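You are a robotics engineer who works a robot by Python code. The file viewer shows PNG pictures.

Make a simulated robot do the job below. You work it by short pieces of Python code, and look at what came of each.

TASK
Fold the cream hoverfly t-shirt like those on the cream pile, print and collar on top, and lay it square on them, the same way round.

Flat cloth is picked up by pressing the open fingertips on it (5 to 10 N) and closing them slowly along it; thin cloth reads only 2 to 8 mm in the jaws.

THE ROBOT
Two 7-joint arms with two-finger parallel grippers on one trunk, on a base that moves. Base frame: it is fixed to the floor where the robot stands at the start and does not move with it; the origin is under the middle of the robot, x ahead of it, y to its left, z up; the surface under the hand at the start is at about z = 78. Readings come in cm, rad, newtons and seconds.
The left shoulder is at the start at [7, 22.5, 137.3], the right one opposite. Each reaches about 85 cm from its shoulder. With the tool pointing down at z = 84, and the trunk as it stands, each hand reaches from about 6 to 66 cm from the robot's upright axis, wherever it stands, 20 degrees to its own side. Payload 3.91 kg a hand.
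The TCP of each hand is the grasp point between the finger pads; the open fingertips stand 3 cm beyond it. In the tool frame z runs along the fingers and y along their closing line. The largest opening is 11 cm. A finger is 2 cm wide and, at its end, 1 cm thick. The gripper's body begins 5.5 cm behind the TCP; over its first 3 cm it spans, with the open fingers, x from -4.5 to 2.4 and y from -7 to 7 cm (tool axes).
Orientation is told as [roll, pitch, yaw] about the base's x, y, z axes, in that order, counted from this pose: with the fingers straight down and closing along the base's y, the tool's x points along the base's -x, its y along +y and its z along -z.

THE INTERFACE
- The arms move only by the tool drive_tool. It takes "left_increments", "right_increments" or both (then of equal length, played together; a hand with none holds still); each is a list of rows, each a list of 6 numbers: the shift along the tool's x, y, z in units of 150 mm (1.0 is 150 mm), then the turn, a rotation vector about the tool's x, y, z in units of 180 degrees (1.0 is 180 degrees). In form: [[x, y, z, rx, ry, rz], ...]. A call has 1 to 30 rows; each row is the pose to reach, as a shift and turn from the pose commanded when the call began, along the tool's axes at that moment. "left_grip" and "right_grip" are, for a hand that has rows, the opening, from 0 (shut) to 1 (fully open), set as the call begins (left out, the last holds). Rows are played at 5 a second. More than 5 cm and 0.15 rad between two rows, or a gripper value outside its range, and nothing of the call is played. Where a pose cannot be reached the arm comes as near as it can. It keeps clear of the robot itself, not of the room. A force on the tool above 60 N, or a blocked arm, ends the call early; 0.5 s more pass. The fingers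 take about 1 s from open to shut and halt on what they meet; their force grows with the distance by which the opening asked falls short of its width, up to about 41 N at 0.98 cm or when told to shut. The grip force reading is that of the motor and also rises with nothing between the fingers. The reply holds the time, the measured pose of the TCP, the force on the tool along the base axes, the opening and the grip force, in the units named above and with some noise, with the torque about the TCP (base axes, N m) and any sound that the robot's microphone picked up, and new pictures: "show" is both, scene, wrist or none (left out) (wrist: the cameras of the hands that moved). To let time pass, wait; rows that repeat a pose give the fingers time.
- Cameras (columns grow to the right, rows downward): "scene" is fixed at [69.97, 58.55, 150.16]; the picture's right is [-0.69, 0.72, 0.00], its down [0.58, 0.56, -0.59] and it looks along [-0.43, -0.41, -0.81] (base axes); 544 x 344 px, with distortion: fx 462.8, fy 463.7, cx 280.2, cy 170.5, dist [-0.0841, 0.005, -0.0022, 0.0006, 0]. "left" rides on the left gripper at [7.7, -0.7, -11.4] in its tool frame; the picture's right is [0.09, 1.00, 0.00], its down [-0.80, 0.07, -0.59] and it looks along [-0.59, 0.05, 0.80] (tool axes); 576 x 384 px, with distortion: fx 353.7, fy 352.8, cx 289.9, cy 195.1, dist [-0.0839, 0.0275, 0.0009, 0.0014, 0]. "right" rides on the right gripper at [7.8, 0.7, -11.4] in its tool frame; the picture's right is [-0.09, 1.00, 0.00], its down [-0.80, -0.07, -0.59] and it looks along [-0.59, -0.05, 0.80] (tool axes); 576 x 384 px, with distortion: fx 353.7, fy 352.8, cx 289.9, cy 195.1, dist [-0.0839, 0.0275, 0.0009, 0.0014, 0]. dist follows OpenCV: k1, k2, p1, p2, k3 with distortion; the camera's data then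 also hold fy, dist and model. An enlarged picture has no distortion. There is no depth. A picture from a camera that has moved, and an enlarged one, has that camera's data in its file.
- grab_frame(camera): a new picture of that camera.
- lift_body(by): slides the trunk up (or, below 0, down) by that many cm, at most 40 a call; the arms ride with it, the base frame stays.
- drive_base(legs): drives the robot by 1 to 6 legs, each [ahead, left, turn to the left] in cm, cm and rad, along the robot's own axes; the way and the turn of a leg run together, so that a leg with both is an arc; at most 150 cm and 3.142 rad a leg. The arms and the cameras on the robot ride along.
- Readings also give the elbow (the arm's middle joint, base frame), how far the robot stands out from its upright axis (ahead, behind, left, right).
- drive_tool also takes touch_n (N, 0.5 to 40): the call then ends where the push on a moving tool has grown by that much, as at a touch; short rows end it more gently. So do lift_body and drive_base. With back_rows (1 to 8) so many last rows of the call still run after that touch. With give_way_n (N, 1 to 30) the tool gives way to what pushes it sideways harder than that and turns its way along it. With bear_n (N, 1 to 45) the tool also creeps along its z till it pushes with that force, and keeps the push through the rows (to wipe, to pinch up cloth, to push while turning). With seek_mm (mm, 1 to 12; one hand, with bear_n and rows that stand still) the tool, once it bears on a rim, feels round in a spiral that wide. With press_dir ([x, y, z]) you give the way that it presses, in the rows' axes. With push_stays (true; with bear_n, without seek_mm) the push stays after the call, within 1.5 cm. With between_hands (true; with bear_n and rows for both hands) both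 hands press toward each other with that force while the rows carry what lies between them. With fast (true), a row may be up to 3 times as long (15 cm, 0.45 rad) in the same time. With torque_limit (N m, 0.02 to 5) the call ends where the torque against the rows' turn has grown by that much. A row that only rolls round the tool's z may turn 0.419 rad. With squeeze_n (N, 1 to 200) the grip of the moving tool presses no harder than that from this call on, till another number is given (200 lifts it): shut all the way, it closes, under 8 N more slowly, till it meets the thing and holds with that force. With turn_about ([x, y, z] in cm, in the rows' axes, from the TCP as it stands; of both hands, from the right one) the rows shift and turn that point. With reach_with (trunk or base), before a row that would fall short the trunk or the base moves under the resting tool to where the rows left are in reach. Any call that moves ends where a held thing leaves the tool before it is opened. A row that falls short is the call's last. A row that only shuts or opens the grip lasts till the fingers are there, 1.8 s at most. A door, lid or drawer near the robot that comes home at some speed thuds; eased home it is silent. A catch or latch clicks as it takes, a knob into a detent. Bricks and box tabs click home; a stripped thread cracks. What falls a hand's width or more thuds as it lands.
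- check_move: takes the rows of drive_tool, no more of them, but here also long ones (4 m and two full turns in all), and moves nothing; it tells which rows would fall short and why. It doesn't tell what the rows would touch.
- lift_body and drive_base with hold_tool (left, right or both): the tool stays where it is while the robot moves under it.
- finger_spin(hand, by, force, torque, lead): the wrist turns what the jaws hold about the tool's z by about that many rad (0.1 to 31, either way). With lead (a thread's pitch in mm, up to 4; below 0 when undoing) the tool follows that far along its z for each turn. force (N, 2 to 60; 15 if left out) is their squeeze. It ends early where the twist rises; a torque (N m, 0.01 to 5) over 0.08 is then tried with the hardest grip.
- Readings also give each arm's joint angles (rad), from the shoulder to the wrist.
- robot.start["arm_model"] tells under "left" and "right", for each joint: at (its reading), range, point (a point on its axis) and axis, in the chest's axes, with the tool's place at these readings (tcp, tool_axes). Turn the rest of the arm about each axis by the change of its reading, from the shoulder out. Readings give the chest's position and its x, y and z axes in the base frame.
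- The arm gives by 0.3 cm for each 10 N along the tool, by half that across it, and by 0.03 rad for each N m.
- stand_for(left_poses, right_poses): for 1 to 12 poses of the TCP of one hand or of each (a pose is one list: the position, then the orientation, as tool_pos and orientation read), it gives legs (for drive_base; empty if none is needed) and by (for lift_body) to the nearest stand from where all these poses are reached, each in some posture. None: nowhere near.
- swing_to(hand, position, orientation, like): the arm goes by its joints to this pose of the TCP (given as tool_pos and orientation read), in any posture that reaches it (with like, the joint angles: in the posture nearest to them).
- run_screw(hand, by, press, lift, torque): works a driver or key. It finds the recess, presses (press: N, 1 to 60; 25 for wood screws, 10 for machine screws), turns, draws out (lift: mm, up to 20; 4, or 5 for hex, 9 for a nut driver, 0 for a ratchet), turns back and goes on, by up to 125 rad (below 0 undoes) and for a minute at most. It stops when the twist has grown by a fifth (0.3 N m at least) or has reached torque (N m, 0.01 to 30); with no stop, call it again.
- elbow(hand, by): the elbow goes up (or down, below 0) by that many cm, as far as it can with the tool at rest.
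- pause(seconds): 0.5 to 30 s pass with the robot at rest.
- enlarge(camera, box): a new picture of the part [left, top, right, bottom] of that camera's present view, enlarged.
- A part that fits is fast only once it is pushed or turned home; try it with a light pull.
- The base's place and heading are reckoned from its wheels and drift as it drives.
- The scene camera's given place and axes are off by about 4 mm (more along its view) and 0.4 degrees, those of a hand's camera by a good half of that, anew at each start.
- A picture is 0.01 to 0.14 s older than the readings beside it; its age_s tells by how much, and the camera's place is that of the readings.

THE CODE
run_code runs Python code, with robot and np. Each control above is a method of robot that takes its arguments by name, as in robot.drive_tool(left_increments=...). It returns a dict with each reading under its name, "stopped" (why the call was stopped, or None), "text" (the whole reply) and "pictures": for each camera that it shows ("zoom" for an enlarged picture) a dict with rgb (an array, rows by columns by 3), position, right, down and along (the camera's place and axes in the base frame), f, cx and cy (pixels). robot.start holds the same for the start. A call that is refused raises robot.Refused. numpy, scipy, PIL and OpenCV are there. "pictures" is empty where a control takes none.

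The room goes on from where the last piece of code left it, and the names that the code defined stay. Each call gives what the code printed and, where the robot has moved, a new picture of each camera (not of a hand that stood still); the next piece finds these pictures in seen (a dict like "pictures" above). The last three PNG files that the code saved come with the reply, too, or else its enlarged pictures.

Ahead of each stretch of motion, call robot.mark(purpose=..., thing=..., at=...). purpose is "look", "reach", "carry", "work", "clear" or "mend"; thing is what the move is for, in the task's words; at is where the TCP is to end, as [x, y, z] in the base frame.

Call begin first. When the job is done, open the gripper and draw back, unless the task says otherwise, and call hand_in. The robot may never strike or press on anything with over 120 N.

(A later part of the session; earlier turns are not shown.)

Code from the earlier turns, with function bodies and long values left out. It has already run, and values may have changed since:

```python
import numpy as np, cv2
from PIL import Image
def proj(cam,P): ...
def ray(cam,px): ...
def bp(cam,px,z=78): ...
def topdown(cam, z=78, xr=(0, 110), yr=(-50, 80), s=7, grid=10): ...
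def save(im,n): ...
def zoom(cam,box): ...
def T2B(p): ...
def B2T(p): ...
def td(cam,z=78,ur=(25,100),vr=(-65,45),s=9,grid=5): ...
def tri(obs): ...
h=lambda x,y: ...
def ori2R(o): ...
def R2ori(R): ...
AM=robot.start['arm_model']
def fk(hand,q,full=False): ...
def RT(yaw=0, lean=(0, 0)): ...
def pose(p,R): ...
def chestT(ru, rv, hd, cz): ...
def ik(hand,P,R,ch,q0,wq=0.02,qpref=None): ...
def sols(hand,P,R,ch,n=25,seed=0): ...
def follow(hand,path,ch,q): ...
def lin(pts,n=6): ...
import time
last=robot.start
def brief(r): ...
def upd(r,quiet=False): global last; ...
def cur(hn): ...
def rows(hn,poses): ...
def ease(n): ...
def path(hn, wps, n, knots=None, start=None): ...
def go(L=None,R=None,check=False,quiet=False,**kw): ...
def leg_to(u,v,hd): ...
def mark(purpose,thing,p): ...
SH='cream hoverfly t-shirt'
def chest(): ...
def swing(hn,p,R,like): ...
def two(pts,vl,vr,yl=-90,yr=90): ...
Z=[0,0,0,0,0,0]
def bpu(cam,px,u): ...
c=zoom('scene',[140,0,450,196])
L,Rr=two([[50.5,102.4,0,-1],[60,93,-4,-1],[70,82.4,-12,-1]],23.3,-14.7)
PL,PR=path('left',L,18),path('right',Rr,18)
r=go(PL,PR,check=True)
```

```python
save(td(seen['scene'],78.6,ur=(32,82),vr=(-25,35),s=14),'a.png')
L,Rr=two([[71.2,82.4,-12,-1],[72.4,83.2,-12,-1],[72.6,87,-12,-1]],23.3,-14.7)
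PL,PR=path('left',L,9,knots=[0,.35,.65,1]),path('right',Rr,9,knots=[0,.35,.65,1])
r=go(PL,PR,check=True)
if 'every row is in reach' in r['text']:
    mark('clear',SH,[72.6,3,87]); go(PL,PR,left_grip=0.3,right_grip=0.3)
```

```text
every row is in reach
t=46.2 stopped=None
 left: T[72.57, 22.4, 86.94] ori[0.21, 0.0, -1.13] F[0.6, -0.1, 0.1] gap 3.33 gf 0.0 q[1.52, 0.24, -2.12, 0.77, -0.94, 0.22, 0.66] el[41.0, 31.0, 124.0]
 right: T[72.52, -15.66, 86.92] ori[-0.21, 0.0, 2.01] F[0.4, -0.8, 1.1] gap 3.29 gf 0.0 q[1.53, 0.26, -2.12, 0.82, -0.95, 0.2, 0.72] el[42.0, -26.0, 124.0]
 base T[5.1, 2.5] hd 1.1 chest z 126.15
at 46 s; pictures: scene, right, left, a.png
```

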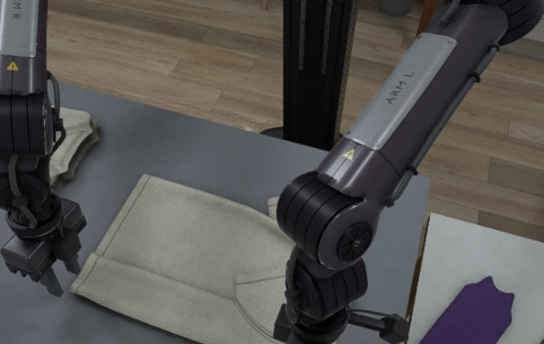

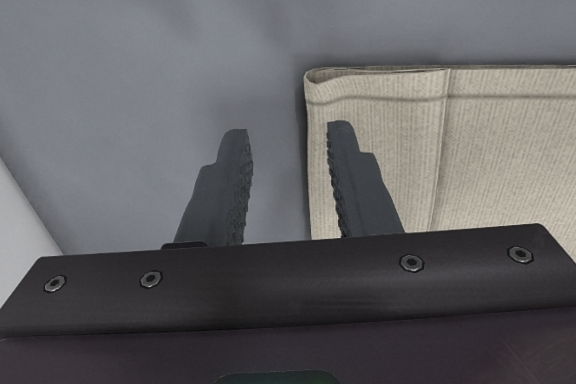

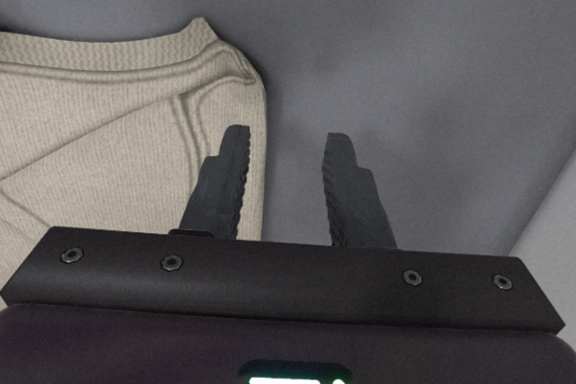

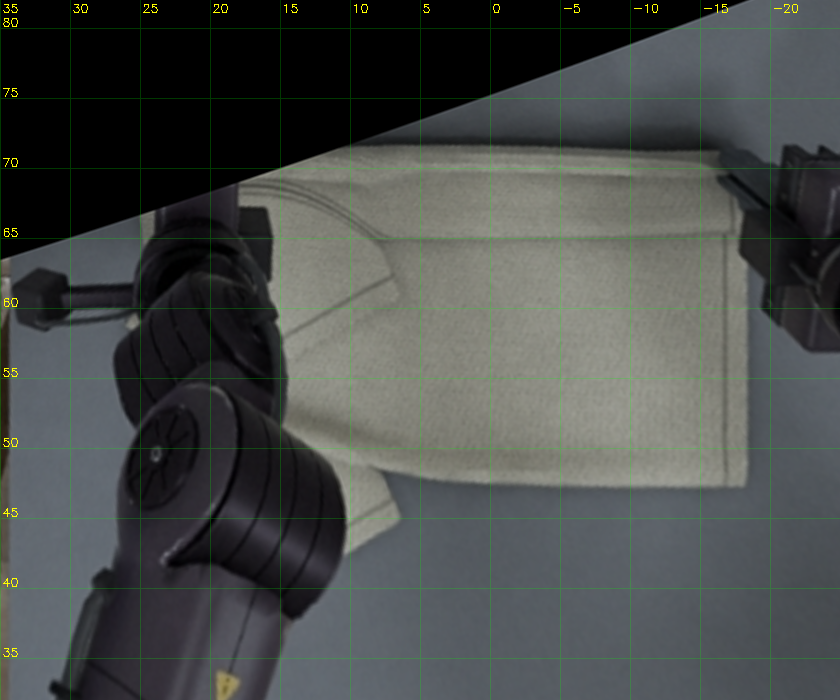

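```python
mark('reach',SH,[42,14,81.3])
PL=path('left',[([62,19,94],RT(-90,(-5,0))),([43,14.5,96],RT(-90))],14); PR=path('right',[([63,-15.5,92],RT(90,(-5,0))),([50,-15.5,93],RT(90))],14)
go(PL,PR,left_grip=0.4,right_grip=0.4)
save(td(seen['scene'],78.6,ur=(32,82),vr=(-25,35),s=14),'a.png')
save(td(seen['left'],78.6,ur=(32,76),vr=(-10,30),s=16),'b.png')
```

```text
t=50.1 stopped=None
 left: T[43.0, 14.6, 96.19] ori[-0.0, 0.0, -1.13] F[1.4, 0.7, -0.8] gap 4.44 gf 0.2 q[1.81, 0.62, -1.96, 2.1, -1.26, 0.05, 1.43] el[36.0, 41.0, 131.0]
 right: T[50.0, -15.61, 93.07] ori[-0.0, -0.0, 2.01] F[0.4, -1.2, 0.8] gap 4.41 gf 0.0 q[1.74, 0.74, -2.0, 1.87, -1.23, 0.02, 1.12] el[36.0, -39.0, 129.0]
 base T[5.1, 2.5] hd 1.1 chest z 126.03
at 50 s; pictures: scene, right, left, a.png, b.png
```

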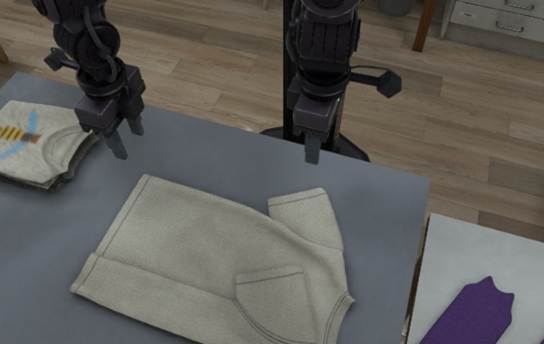

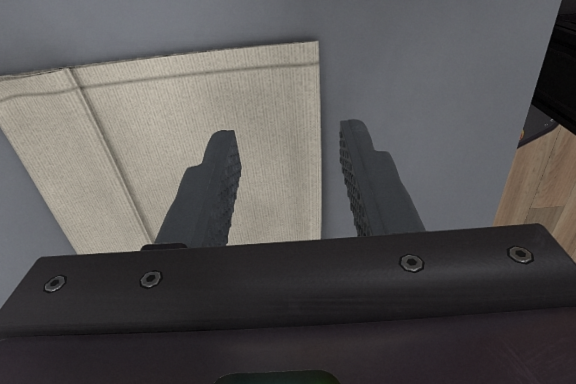

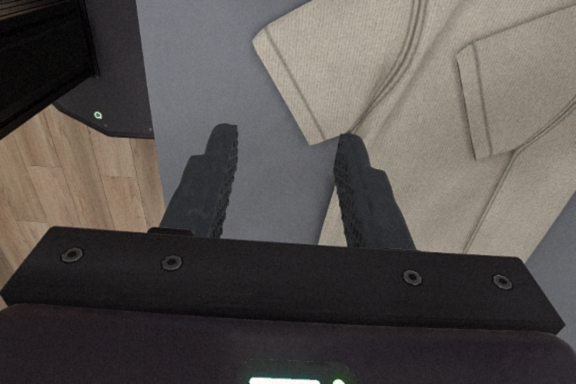

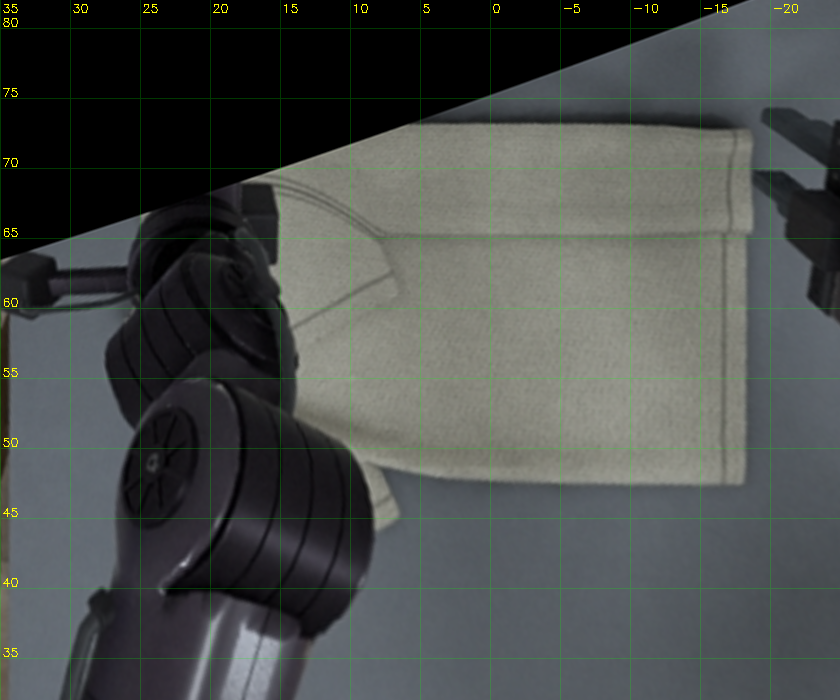

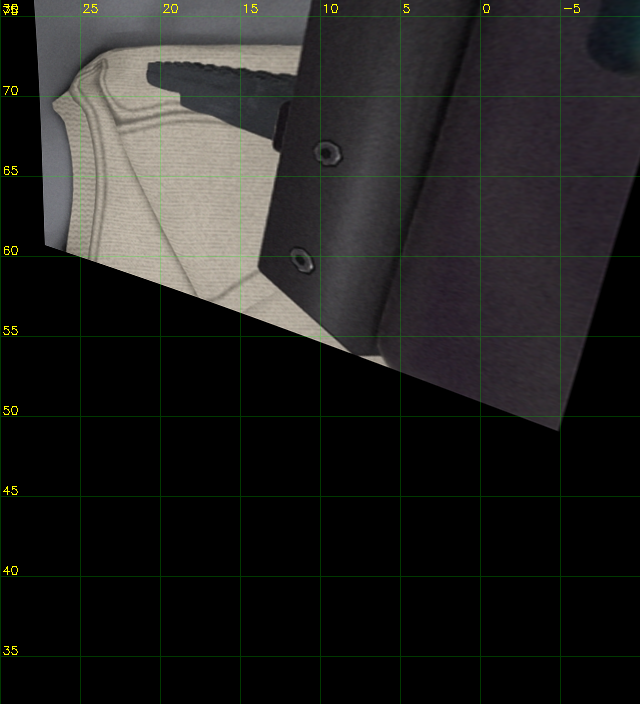

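```python
def grab(c): return robot.grab_frame(camera=c)['pictures'][c]
H2=dict(seen)
save(td(seen['scene'],78.6,ur=(32,78),vr=(-25,32),s=16),'a.png')
save(np.hstack([td(seen['left'],78.5,ur=(34,76),vr=(-5,25),s=18),td(seen['right'],78.5,ur=(34,76),vr=(-23,2),s=18)]),'b.png')
c=zoom('scene',[200,170,400,344]); save(cv2.resize(c['rgb'],None,fx=1.8,fy=1.8,interpolation=cv2.INTER_CUBIC),'c.png')
```

```text
at 50 s; pictures: a.png, b.png, c.png
```

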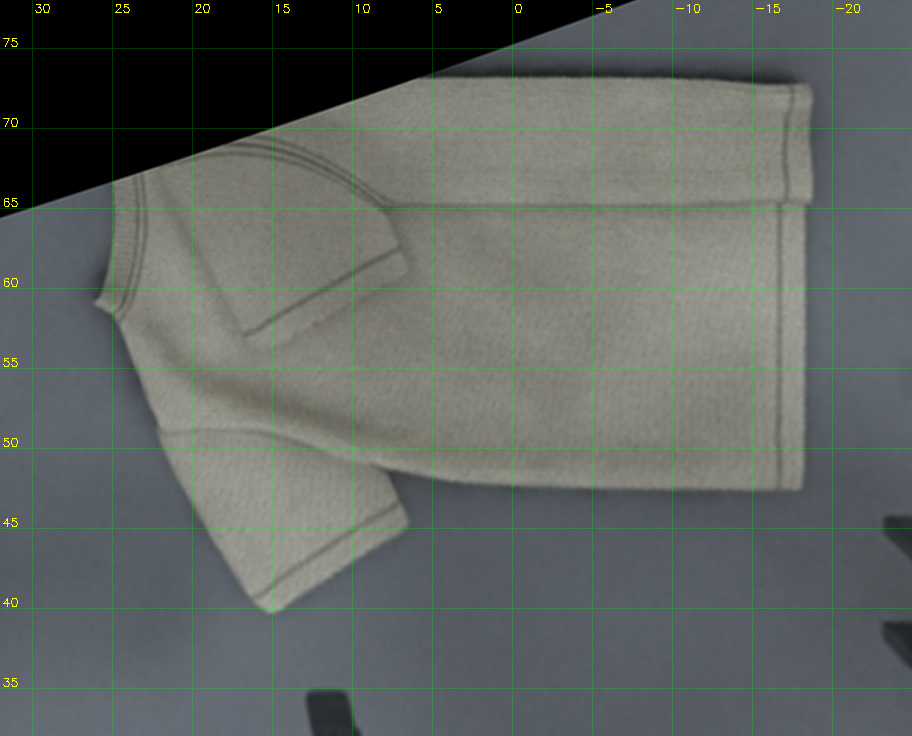

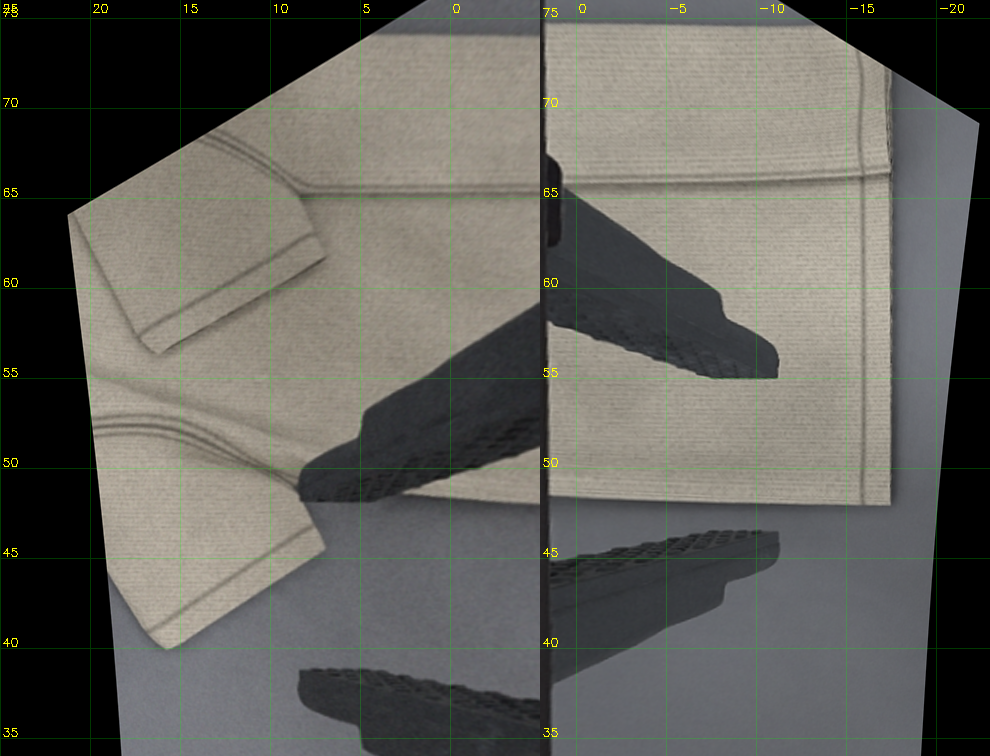

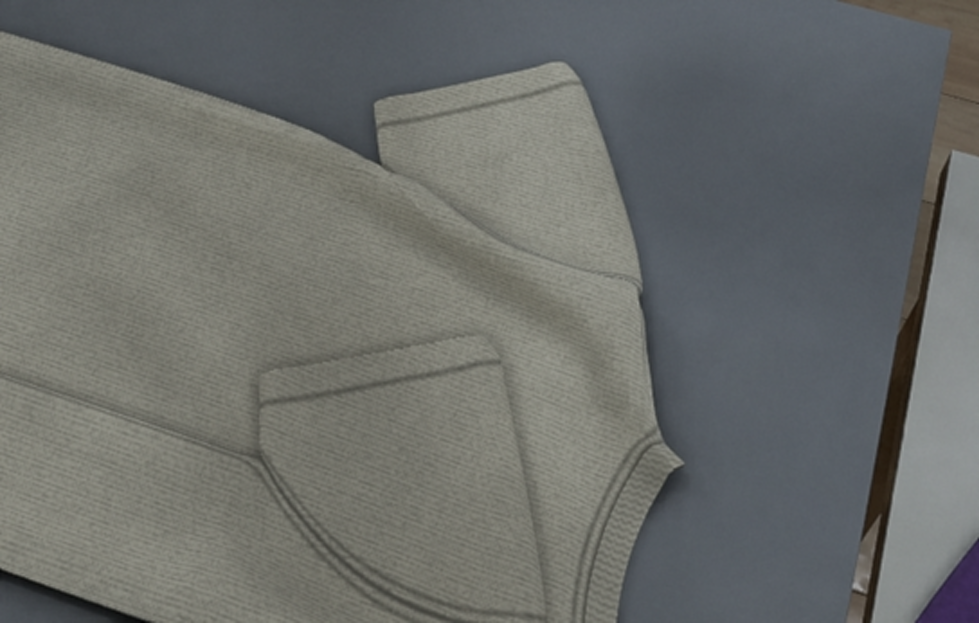

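```python
mark('reach',SH,[43.5,14.6,81.3])
go(path('left',[([43.5,14.6,81.55],RT(-90))],9),path('right',[([50.3,-15.4,81.55],RT(90))],9),left_grip=0.4,right_grip=0.345,quiet=True)
r=upd(robot.drive_tool(left_increments=[Z]*5,right_increments=[Z]*5,bear_n=7))
```

```text
t=53.7 stopped=None
 left: T[43.5, 14.55, 81.27] ori[0.0, -0.0, -1.13] F[1.8, 0.5, 6.2] gap 4.44 gf 0.0 q[1.51, 0.5, -2.14, 1.82, -0.99, -0.2, 1.25] el[38.0, 38.0, 123.0]
 right: T[50.3, -15.37, 81.23] ori[-0.0, -0.0, 2.01] F[-0.8, 0.5, 7.6] gap 3.78 gf 0.1 q[1.51, 0.62, -2.12, 1.64, -0.99, -0.09, 1.03] el[38.0, -36.0, 124.0]
 base T[5.1, 2.5] hd 1.1 chest z 126.2
at 54 s; pictures: scene, right, left
```

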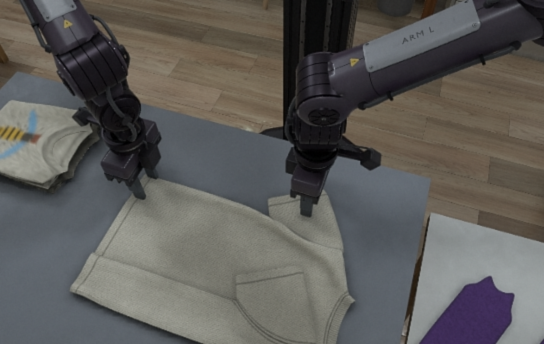

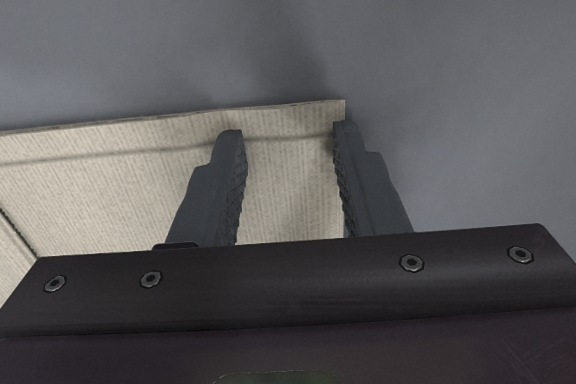

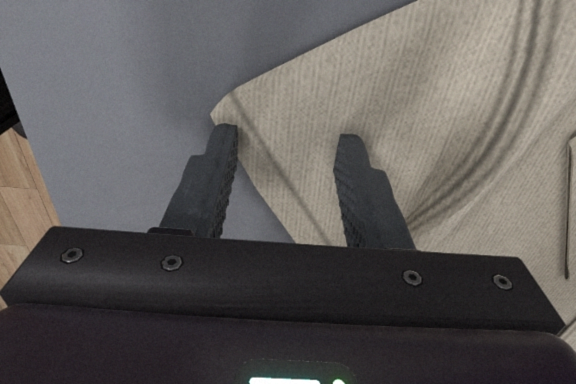

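```python
def rel(hn,d,n=1):
    _,Rr0=cur(hn); x=Rr0.T@T2B(np.array(d,float))/15
    return [[float(x[0]*k/n),float(x[1]*k/n),0.,0,0,0] for k in range(1,n+1)]
def pinch(gl,gr,dl,dr,steps=3,bear=7):
    # close from the present openings in steps, shifting by dl / dr in all
    g0l,g0r=last['left_finger_gap']/11,last['right_finger_gap']/11
    for i in range(1,steps+1):
        fl=g0l+(gl-g0l)*i/steps; fr=g0r+(gr-g0r)*i/steps
        if i==steps: fl=fr=0
        r=upd(robot.drive_tool(left_increments=rel('left',np.array(dl)/steps,2),right_increments=rel('right',np.array(dr)/steps,2),left_grip=float(fl),right_grip=float(fr),bear_n=bear),quiet=i<steps)
        if i<steps: print(r['time'],r['left_finger_gap'],r['right_finger_gap'],r['left_contact_force'],r['right_contact_force'],r['stopped'])
pinch(0.035,0.035,[0.8,0,0],[1.6,0,0])
a=zoom('right',[200,70,380,190]); b=zoom('left',[200,60,380,180])
save(np.hstack([a['rgb'],b['rgb']]),'a.png')
```

```text
54.7 3.43 2.48 [0.2, 0.3, 6.9] [0.3, -0.6, 5.9] None
55.7 1.78 1.5 [-0.3, -0.2, 7.6] [0.3, -0.3, 6.0] None
t=56.6 stopped=None
 left: T[44.29, 14.48, 81.27] ori[0.0, -0.01, -1.14] F[0.1, -1.0, 6.7] gap 0.38 gf 13.6 q[1.51, 0.5, -2.14, 1.8, -0.98, -0.19, 1.24] el[38.0, 38.0, 123.0]
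 right: T[51.83, -15.38, 81.26] ori[0.0, -0.0, 2.01] F[-0.2, 0.3, 6.5] gap 0.56 gf 6.4 q[1.51, 0.59, -2.11, 1.58, -0.99, -0.06, 1.0] el[38.0, -35.0, 124.0]
 base T[5.1, 2.5] hd 1.1 chest z 126.18
at 57 s; pictures: scene, right, left, a.png
```

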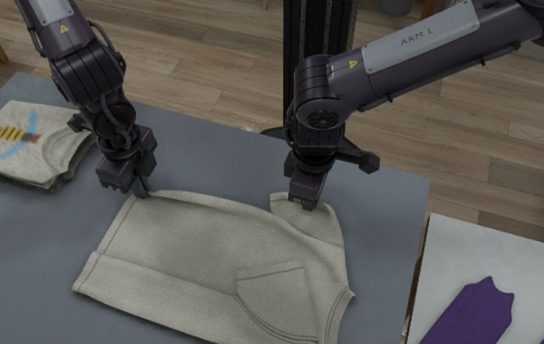

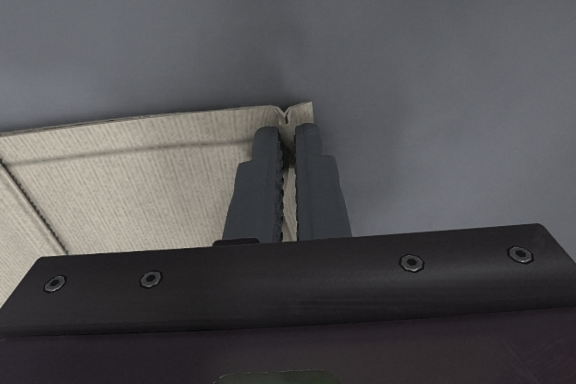

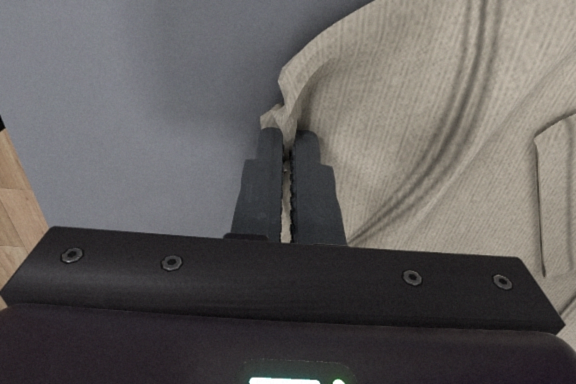

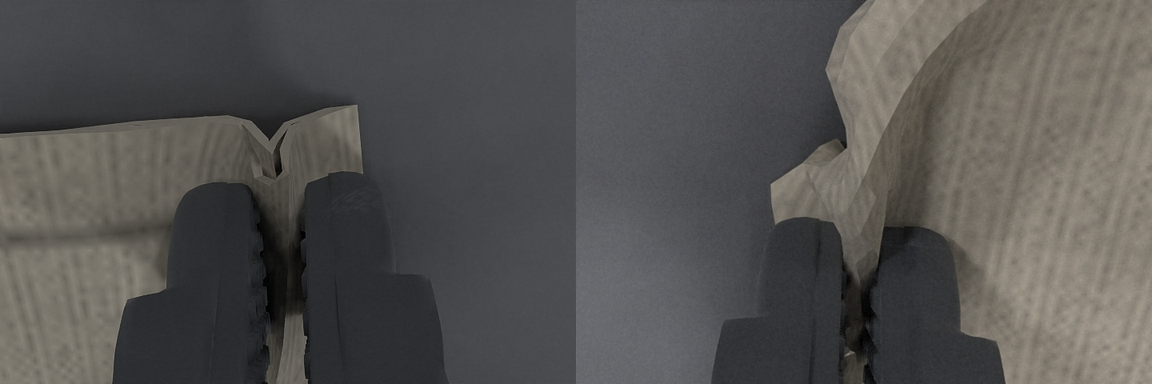

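```python
s=grab('scene'); save(td(s,78.6,ur=(32,78),vr=(-25,32),s=16),'a.png')
F=55.5
def arc(p0,uend,hgt,zend,n,R_of):
    out=[]
    for s_ in ease(n):
        a=np.pi*s_; c=(p0[0]+uend)/2; rr=(uend-p0[0])/2
        out.append((np.array([c-rr*np.cos(a),p0[1],p0[2]+(zend-p0[2])*s_+hgt*np.sin(a)]),R_of(s_)))
    return out
pl,pr=cur('left')[0],cur('right')[0]
PL=arc(pl,66.4,9.3,82.6,20,lambda s:RT(-90,(8*s,0))); PR=arc(pr,59.3,3.0,82.4,20,lambda s:RT(90,(25*s,0)))
# with the lean, keep the fingertips (not the TCP) on the arc
def tipfix(P):
    return [(p+np.array([0,0,-3])-3*B2T(R[:,2]),R) for p,R in P]
PL,PR=tipfix(PL),tipfix(PR)
r=go(PL,PR,check=True)
if 'every row is in reach' in r['text']:
    mark('work',SH,PL[-1][0]); go(PL,PR)
```

```text
left hand would fall short: row 18, 19, 20 (row 18: joint 3 at its end (1 is at the shoulder); short by 0.9 cm and 0.0 rad; another posture of the arm reaches the last pose; with reach_with the robot looks for a place from which the rows are in reach)
right hand would fall short: row 17, 18, 19, 20 (row 17: joint 3 at its end (1 is at the shoulder); short by 0.3 cm and 0.017 rad; another posture of the arm reaches the last pose; with reach_with the robot looks for a place from which the rows are in reach)
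at 57 s; pictures: scene, a.png
```

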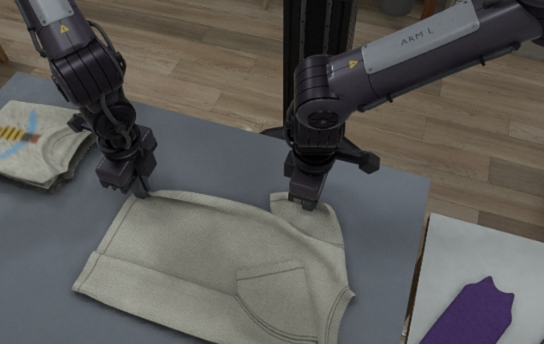

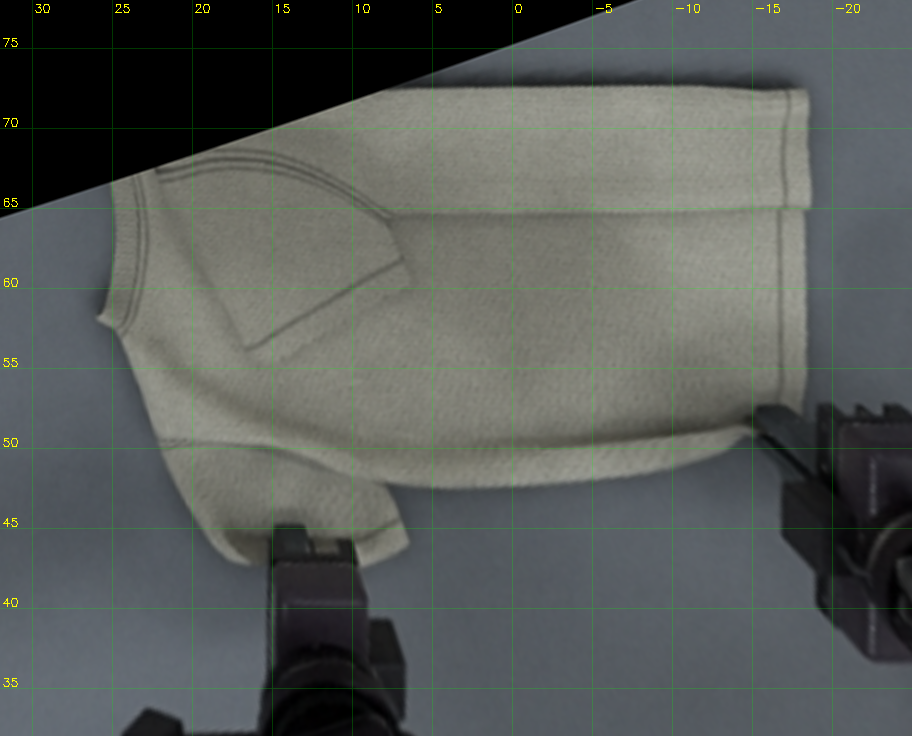

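```python
PL=tipfix(arc(pl,65.8,9.5,82.6,20,lambda s:RT(-90,(0*s,0)))); PR=tipfix(arc(pr,58.6,3.0,82.4,20,lambda s:RT(90,(17*s,0))))
r=go(PL,PR,check=True)
if 'every row is in reach' in r['text']:
    mark('work',SH,PL[-1][0]); go(PL,PR)
    save(td(grab('scene'),78.6,ur=(32,78),vr=(-25,32),s=16),'a.png')
```

```text
every row is in reach
t=61.6 stopped=None
 left: T[65.92, 14.62, 82.29] ori[-0.0, 0.01, -1.13] F[0.7, -0.3, 0.9] gap 0.38 gf 13.3 q[1.44, 0.04, -2.2, 0.7, -1.04, 0.37, 0.79] el[41.0, 25.0, 121.0]
 right: T[59.52, -15.36, 82.03] ori[0.3, 0.01, 2.01] F[0.8, -0.2, 0.4] gap 0.53 gf 4.3 q[1.44, 0.16, -2.22, 0.74, -1.24, 0.56, 0.64] el[42.0, -23.0, 121.0]
 base T[5.1, 2.5] hd 1.1 chest z 126.23
at 62 s; pictures: scene, right, left, a.png
```

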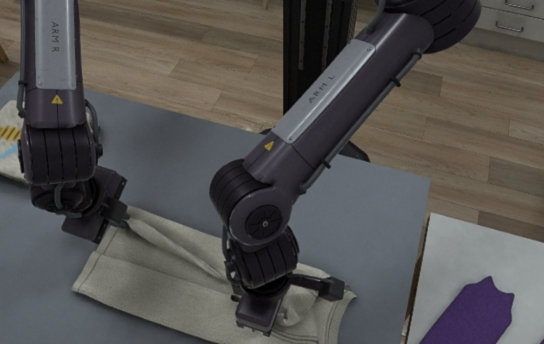

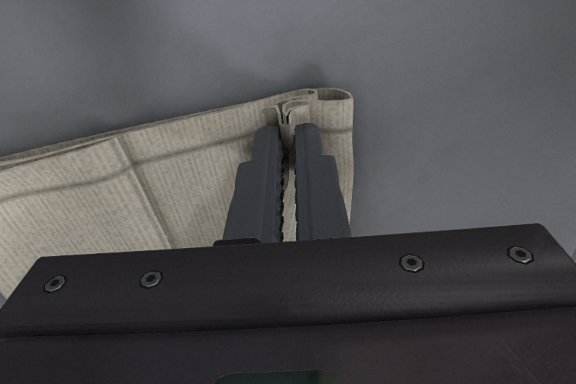

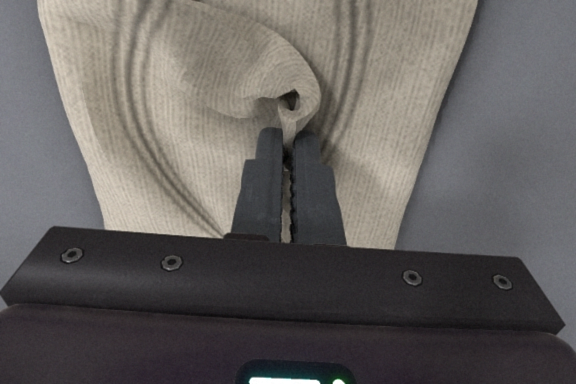

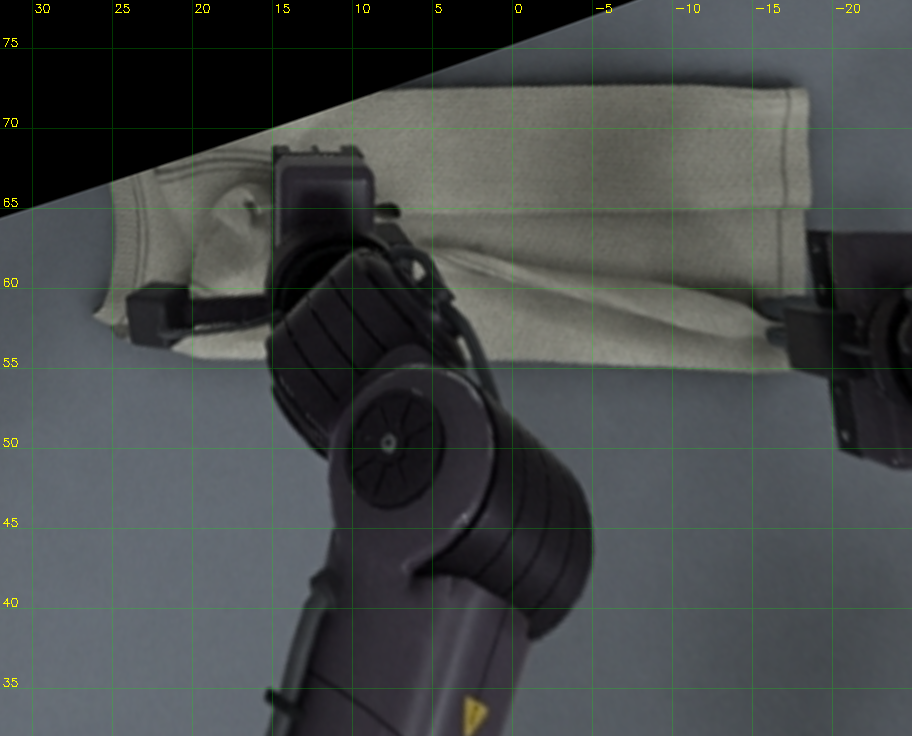

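```python
save(np.hstack([td(seen['left'],79.0,ur=(50,78),vr=(4,24),s=24,grid=2),td(seen['right'],79.0,ur=(50,78),vr=(-21,-6),s=24,grid=2)]),'b.png')
a=zoom('right',[220,60,400,180]); save(cv2.resize(a['rgb'],None,fx=1.5,fy=1.5,interpolation=cv2.INTER_CUBIC),'a.png')
```

```text
at 62 s; pictures: b.png, a.png
```

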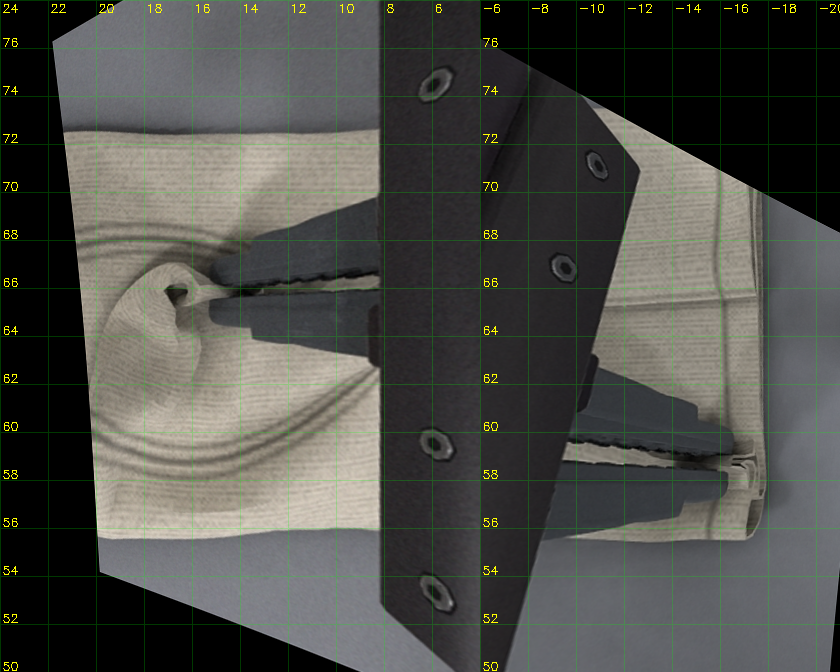

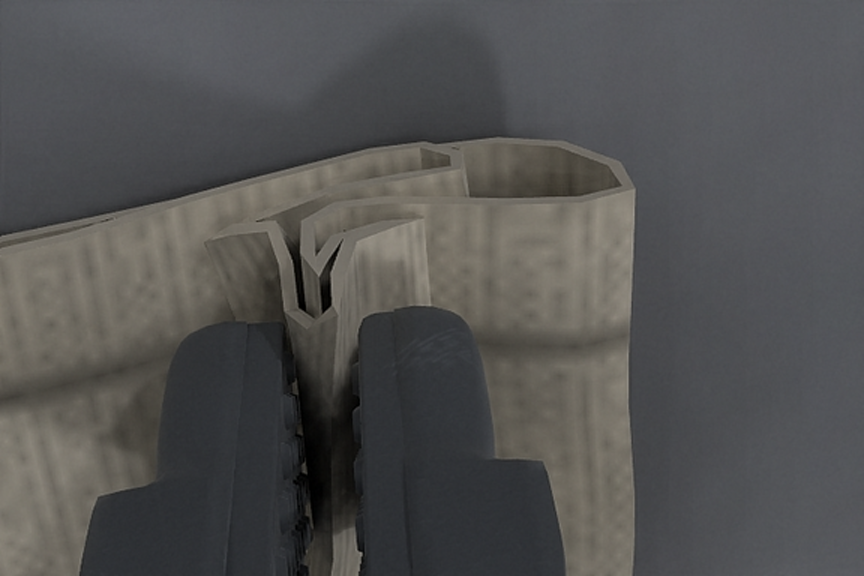

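```python
PL=path('left',[([66.6,14.6,82.5],RT(-90,(-3,0))),([67.8,14.6,83.0],RT(-90,(-7,0))),([68,14.6,89],RT(-90,(-8,0)))],10,knots=[0,.3,.6,1])
PR=path('right',[([60.1,-15.4,82.3],RT(90,(10,0))),([61.6,-15.4,82.8],RT(90,(3,0))),([62,-15.4,89],RT(90,(0,0)))],10,knots=[0,.3,.6,1])
r=go(PL,PR,check=True)
if 'every row is in reach' in r['text']:
    mark('clear',SH,PL[-1][0]); go(PL,PR,left_grip=0.3,right_grip=0.3)
```

```text
every row is in reach
t=64.6 stopped=None
 left: T[67.9, 14.68, 88.94] ori[0.13, -0.0, -1.13] F[0.9, -1.5, -0.7] gap 3.25 gf 0.0 q[1.63, 0.19, -2.15, 1.0, -1.02, 0.24, 0.9] el[41.0, 29.0, 126.0]
 right: T[61.94, -15.44, 89.02] ori[0.01, -0.0, 2.01] F[0.6, 0.1, 0.0] gap 3.33 gf 0.0 q[1.66, 0.45, -2.08, 1.27, -1.14, 0.21, 0.86] el[40.0, -31.0, 127.0]
 base T[5.1, 2.5] hd 1.1 chest z 125.56
at 65 s; pictures: scene, right, left
```

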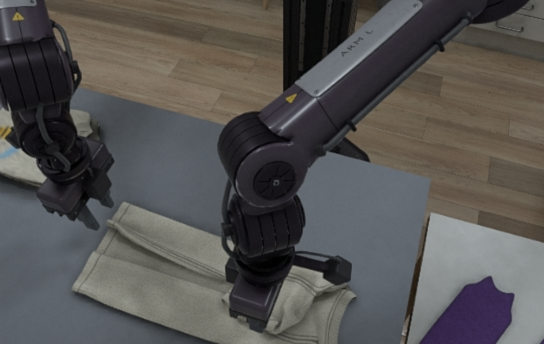

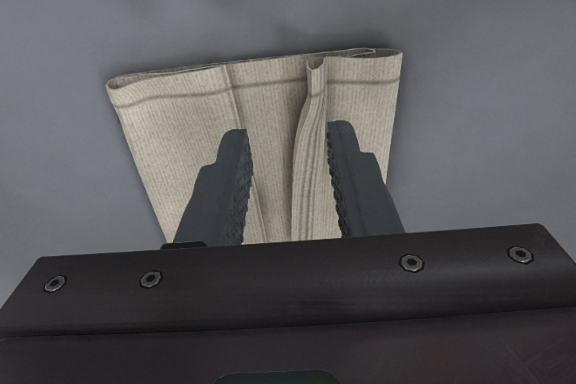

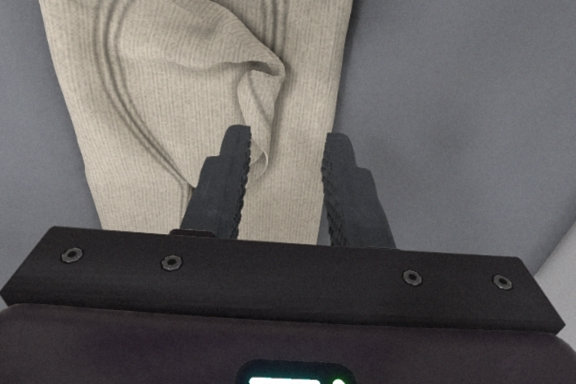

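```python
a=zoom('right',[190,20,430,180]); b=zoom('left',[60,0,360,200]); c=zoom('scene',[60,190,370,344])
save(cv2.resize(a['rgb'],None,fx=1.5,fy=1.5,interpolation=cv2.INTER_CUBIC),'a.png'); save(cv2.resize(b['rgb'],None,fx=1.5,fy=1.5,interpolation=cv2.INTER_CUBIC),'b.png'); save(cv2.resize(c['rgb'],None,fx=2,fy=2,interpolation=cv2.INTER_CUBIC),'c.png')
```

```text
at 65 s; pictures: a.png, b.png, c.png
```

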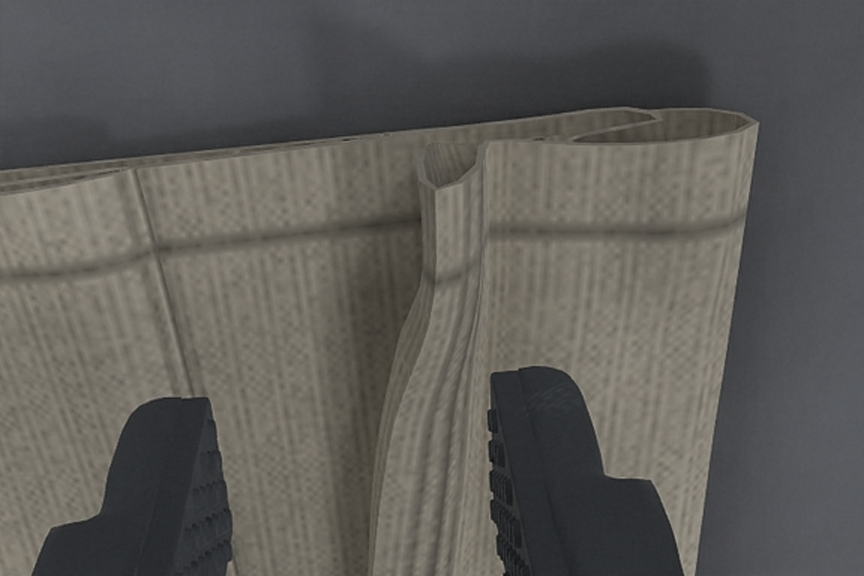

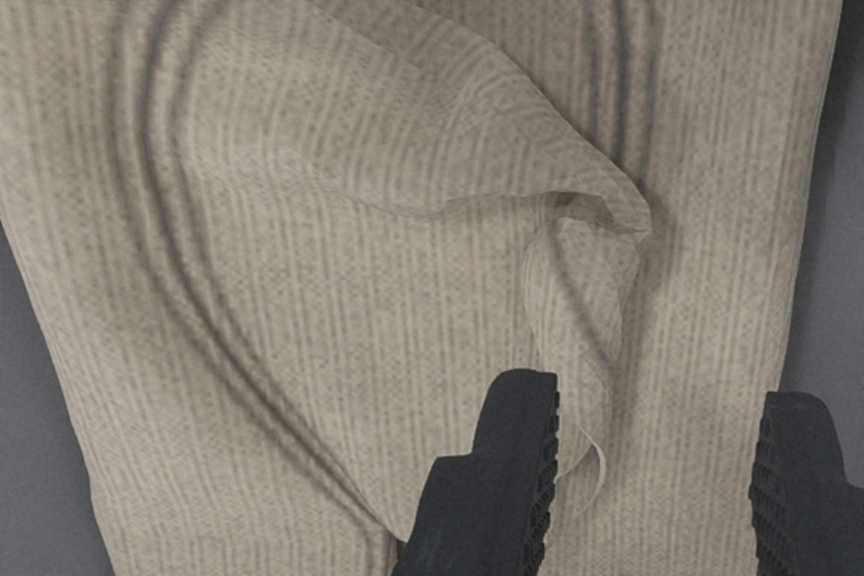

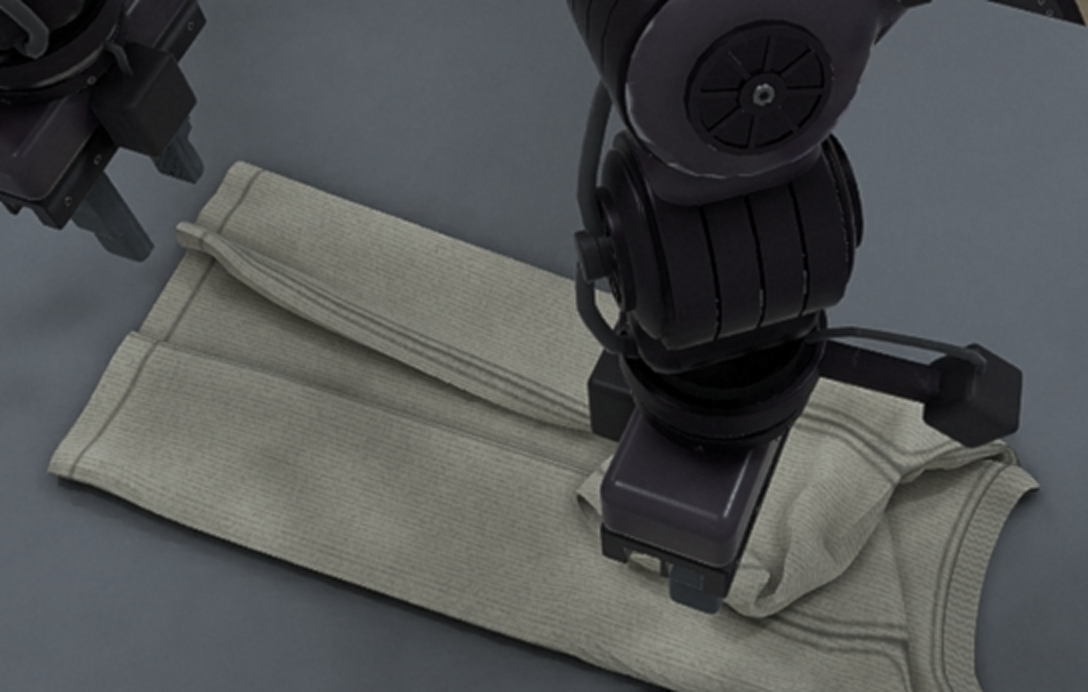

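```python
import os
print(sorted(os.listdir('.')))
def worst(hand,pts,ch,q0):
    q=np.array(q0)
    for _ in range(3): q,e=ik(hand,T2B(pts[0][0]),pts[0][1],ch,q)
    qs,w=follow(hand,[(T2B(p),R) for p,R in pts],ch,q)
    return round(float(w),2),qs
def hemarc(u,yaw,leanu,n=8):
    out=[]
    for s in np.linspace(0,1,n):
        a=np.pi*s; R=RT(yaw,(leanu,25*s)); tip=np.array([u,3.5-17*np.cos(a),78.5+15*np.sin(a)])
        out.append((tip-3*B2T(R[:,2]),R))
    return out
qL=np.array(last['left_joint angles']); qR=np.array(last['right_joint angles'])
t0=time.time()
for ru,rv,hd in ((17,2,15),(20,2,10),(20,2,20),(20,-2,20),(23,0,15),(23,0,25),(18,0,25)):
    for cz in (126,):
        ch=chestT(ru,rv,hd,cz)
        wl,ql=worst('left',hemarc(58.7,0,-15),ch,qL+np.array([0,0,0,0,0,0,1.5])); wr,qr=worst('right',hemarc(69.3,180,3),ch,qR+np.array([0,0,0,0,0,0,-1.5]))
        print(ru,rv,hd,cz,wl,wr,ql[0].round(1),ql[-1].round(1),qr[0].round(1),qr[-1].round(1))
print(time.time()-t0)
```

```text
['.link', '.mark', '.new', '.shown', 'a.png', 'b.png', 'c.png', 'now.json', 'pics', 'printed.txt', 'td_left.png', 'td_right.png', 'td_scene.png', 'z0.png', 'z1.png', 'z2.png']
17 2 15 126 0.67 7.82 [ 0.5 -0.4 -1.2  1.  -0.5 -1.4  1.4] [ 0.1 -0.4  0.   1.6  1.5 -1.7 -1.7] [ 1.4  0.8 -2.   1.5 -1.1 -0.  -0.6] [ 1.3 -0.4 -1.9  0.4 -1.5 -0.  -0.5]
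20 2 10 126 0.01 8.65 [ 0.6 -0.3 -1.2  1.1 -1.1 -1.4  2.1] [-0.  -0.4  0.1  1.8  1.4 -1.7 -1.7] [ 1.4  0.8 -2.   1.6 -1.1 -0.1 -0.6] [ 1.2 -0.4 -1.8  0.5 -1.5 -0.2 -0.5]
20 2 20 126 0.55 4.86 [ 0.4 -0.4 -1.3  1.1 -0.2 -1.4  1.1] [ 0.1 -0.4 -0.1  1.6  1.5 -1.7 -1.7] [ 1.4  1.1 -1.9  1.7 -1.1 -0.1 -0.6] [ 1.3 -0.4 -2.3  0.5 -1.4  0.4 -0.3]
20 -2 20 126 0.01 7.41 [ 0.5 -0.3 -1.2  1.1 -0.9 -1.4  1.8] [ 0.1 -0.4  0.   1.6  1.2 -1.7 -1.6] [ 1.4  0.9 -2.   1.7 -1.1 -0.1 -0.5] [ 1.3 -0.4 -2.1  0.4 -1.5  0.1 -0.3]
23 0 15 126 0.01 7.16 [ 0.5 -0.3 -1.2  1.2 -1.1 -1.4  2.1] [-0.1 -0.4  0.   1.8  1.2 -1.7 -1.6] [ 1.4  0.9 -2.   1.7 -1.1 -0.1 -0.5] [ 1.3 -0.4 -2.   0.6 -1.5  0.  -0.3]
23 0 25 126 0.02 3.27 [ 0.4 -0.4 -1.3  1.2 -0.6 -1.4  1.5] [-0.  -0.4 -0.1  1.7  1.3 -1.7 -1.7] [ 1.3  1.2 -1.9  1.9 -1.1 -0.2 -0.5] [ 1.4 -0.4 -2.4  0.5 -1.4  0.5 -0.2]
18 0 25 126 1.23 4.68 [ 0.4 -0.4 -1.3  1.1 -0.2 -1.4  1.1] [ 0.2 -0.4 -0.1  1.5  1.5 -1.7 -1.7] [ 1.4  1.1 -1.9  1.7 -1.1 -0.1 -0.6] [ 1.4 -0.4 -2.6  0.5 -1.3  0.7 -0.2]
3.5137217044830322
at 65 s; pictures: none, as the robot has not moved
```

```python
print(os.listdir('pics')[:60])
def margin(hand,q):
    rg=np.array(AM[hand]['range']); return float(np.minimum(q-rg[:,0],rg[:,1]-q).min())
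def solve(hand,p,R,ch):
    best=None
    for j7 in (-1.5,0.8,2.3):
        q=np.array([1.5,0.5,-2.0,1.4,-1.1,0,j7])
        for _ in range(3): q,e=ik(hand,T2B(p),R,ch,q)
        if best is None or e<best[1]-0.02: best=(q,e)
        if e<0.03: break
    return best
t0=time.time()
for hd in (15,35):
  for cz in (126,):
    print('hd',hd,'cz',cz)
    for du in (36,42,48):
        s=''
        for dv in range(-10,45,6):
            ch=chestT(64-du,0,hd,cz)
            ql,el=solve('left',[58.7-.7,dv,82],RT(0,(-12,0)),ch); qr,er=solve('right',[69.3+.2,dv,82],RT(180,(4,0)),ch)
            f=lambda h,q,e:('x' if e>0.1 else ('d' if q[5]<-1.0 else str(min(9,int(margin(h,q)*20)))))
            s+=f' {dv}:{f("left",ql,el)}{f("right",qr,er)}'
        print(du,s)
print(time.time()-t0)
```

```text
['001_scene.png', '054_left.png', '065_left.png', '078_right.png', '087_zoom.png', '001_right.png', '066_zoom.json', '025_left.png', '007_zoom.json', '065_scene.json', '016_right.json', '054_scene.json', '060_left.json', '057_scene.png', '086_right.json', '083_zoom.png', '004_zoom.png', '063_scene.png', '063_left.json', '069_left.png', '052_zoom.json', '008_zoom.png', '000_scene.png', '003_zoom.json', '005_zoom.png', '076_scene.json', '000_left.json', '045_left.json', '060_scene.png', '016_left.json', '089_zoom.json', '063_left.png', '078_scene.json', '029_scene.png', '001_right.json', '086_left.json', '082_scene.png', '078_left.json', '000_left.png', '089_zoom.png', '074_zoom.json', '052_zoom.png', '038_right.png', '060_scene.json', '069_right.json', '075_left.png', '002_zoom.json', '029_right.json', '075_right.json', '033_scene.png', '027_scene.png', '000_scene.json', '065_left.json', '035_right.png', '048_zoom.json', '051_zoom.json', '073_zoom.png', '050_scene.json', '054_right.png', '029_left.png']
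hd 15 cz 126
36  -10:d6 -4:06 2:06 8:06 14:55 20:64 26:8d 32:9x 38:9x 44:9x
42  -10:16 -4:26 2:06 8:05 14:55 20:63 26:8x 32:9x 38:9x 44:9x
48  -10:06 -4:36 2:35 8:55 14:54 20:7x 26:8x 32:9x 38:9x 44:9x
hd 35 cz 126
36  -10:d8 -4:07 2:26 8:36 14:56 20:66 26:75 32:84 38:9x 44:9x
42  -10:x7 -4:d7 2:26 8:46 14:56 20:65 26:75 32:84 38:8x 44:9x
48  -10:x7 -4:x7 2:06 8:36 14:56 20:65 26:74 32:7x 38:8x 44:8x
14.256640672683716
at 65 s; pictures: none, as the robot has not moved
```

```python
def tcp_from_tip(tip,R): return np.array(tip,float)-3*B2T(R[:,2])
def pairposes(v,h,lv,ul=58.7,ur=69.3,ll=-9,lr=4):
    Rl,Rr_=RT(0,(ll,lv)),RT(180,(lr,lv))
    return (tcp_from_tip([ul,v,78.3+h],Rl),Rl),(tcp_from_tip([ur,v,78.3+h],Rr_),Rr_)
def evalstand(st,keys,cz=126):
    ch=chestT(*st,cz); s=''
    for k in keys:
        l,r_=pairposes(*k); ql,el=solve('left',*l,ch); qr,er=solve('right',*r_,ch)
        f=lambda h,q,e:('x' if e>0.1 else ('d' if q[5]<-1.0 else str(min(9,int(margin(h,q)*20)))))
        s+=' '+f('left',ql,el)+f('right',qr,er)
    return s
A=[(-14.5,0,0),(-7,10,5),(3,14,12)]; B=[(3,14,12),(18.6,2,28),(22.5,0,0),(14,26,0)]
for st in ((17,-14,10),(18,-18,20),(20,-20,25),(16,-10,5),(18,-14,20)): print('A',st,evalstand(st,A))
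for st in ((20,0,25),(20,0,35),(20,-3,40),(21,-2,35),(18,2,35),(22,-5,42)): print('B',st,evalstand(st,B))
im=[np.array(Image.open('pics/'+f)) for f in sorted(os.listdir('pics')) if f.endswith('left.png')]
fs=[f for f in sorted(os.listdir('pics')) if f.endswith('left.png')]; print(fs)
```

```text
A (17, -14, 10)  05 04 6x
A (18, -18, 20)  46 54 6x
A (20, -20, 25)  46 54 61
A (16, -10, 5)  05 03 6x
A (18, -14, 20)  36 04 63
B (20, 0, 25)  04 9x 64 04
B (20, 0, 35)  43 9x 65 03
B (20, -3, 40)  42 9x 65 53
B (21, -2, 35)  53 9x 65 04
B (18, 2, 35)  32 9x 65 03
B (22, -5, 42)  53 9x 65 53
['000_left.png', '001_left.png', '016_left.png', '025_left.png', '027_left.png', '029_left.png', '033_left.png', '035_left.png', '038_left.png', '040_left.png', '045_left.png', '050_left.png', '054_left.png', '057_left.png', '060_left.png', '063_left.png', '065_left.png', '069_left.png', '075_left.png', '078_left.png', '082_left.png', '086_left.png']
at 65 s; pictures: none, as the robot has not moved
```

```python
B=[(3,14,0),(18.6,2,10),(18.6,2,20),(22.5,0,0),(14,26,0)]
for cz in (126,134,142):
  for st in ((20,0,25),(21,0,35),(23,-3,38)): print('B',cz,st,evalstand(st,B,cz))
  for st in ((18,-18,20),(20,-18,22)): print('A',cz,st,evalstand(st,[(-14.5,0,0),(-7,10,0),(3,14,0)],cz))
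im=np.array(Image.open('pics/016_left.png'))[:150,150:400]; save(cv2.resize(np.clip((im/255.)**.6*255,0,255).astype(np.uint8),None,fx=4,fy=4,interpolation=cv2.INTER_CUBIC),'a.png')
```

```text
B 126 (20, 0, 25)  04 72 9x 64 04
B 126 (21, 0, 35)  13 74 82 65 04
B 126 (23, -3, 38)  23 74 92 65 04
A 126 (18, -18, 20)  46 05 54
A 126 (20, -18, 22)  36 05 54
B 134 (20, 0, 25)  35 9d 9d 92 05
B 134 (21, 0, 35)  15 94 91 96 54
B 134 (23, -3, 38)  25 94 91 96 54
A 134 (18, -18, 20)  77 45 54
A 134 (20, -18, 22)  77 45 54
B 142 (20, 0, 25)  46 9x 9x 9x 55
B 142 (21, 0, 35)  27 93 9x 94 45
B 142 (23, -3, 38)  37 94 9x 95 55
A 142 (18, -18, 20)  59 66 72
A 142 (20, -18, 22)  69 66 74
at 65 s; pictures: a.png
```

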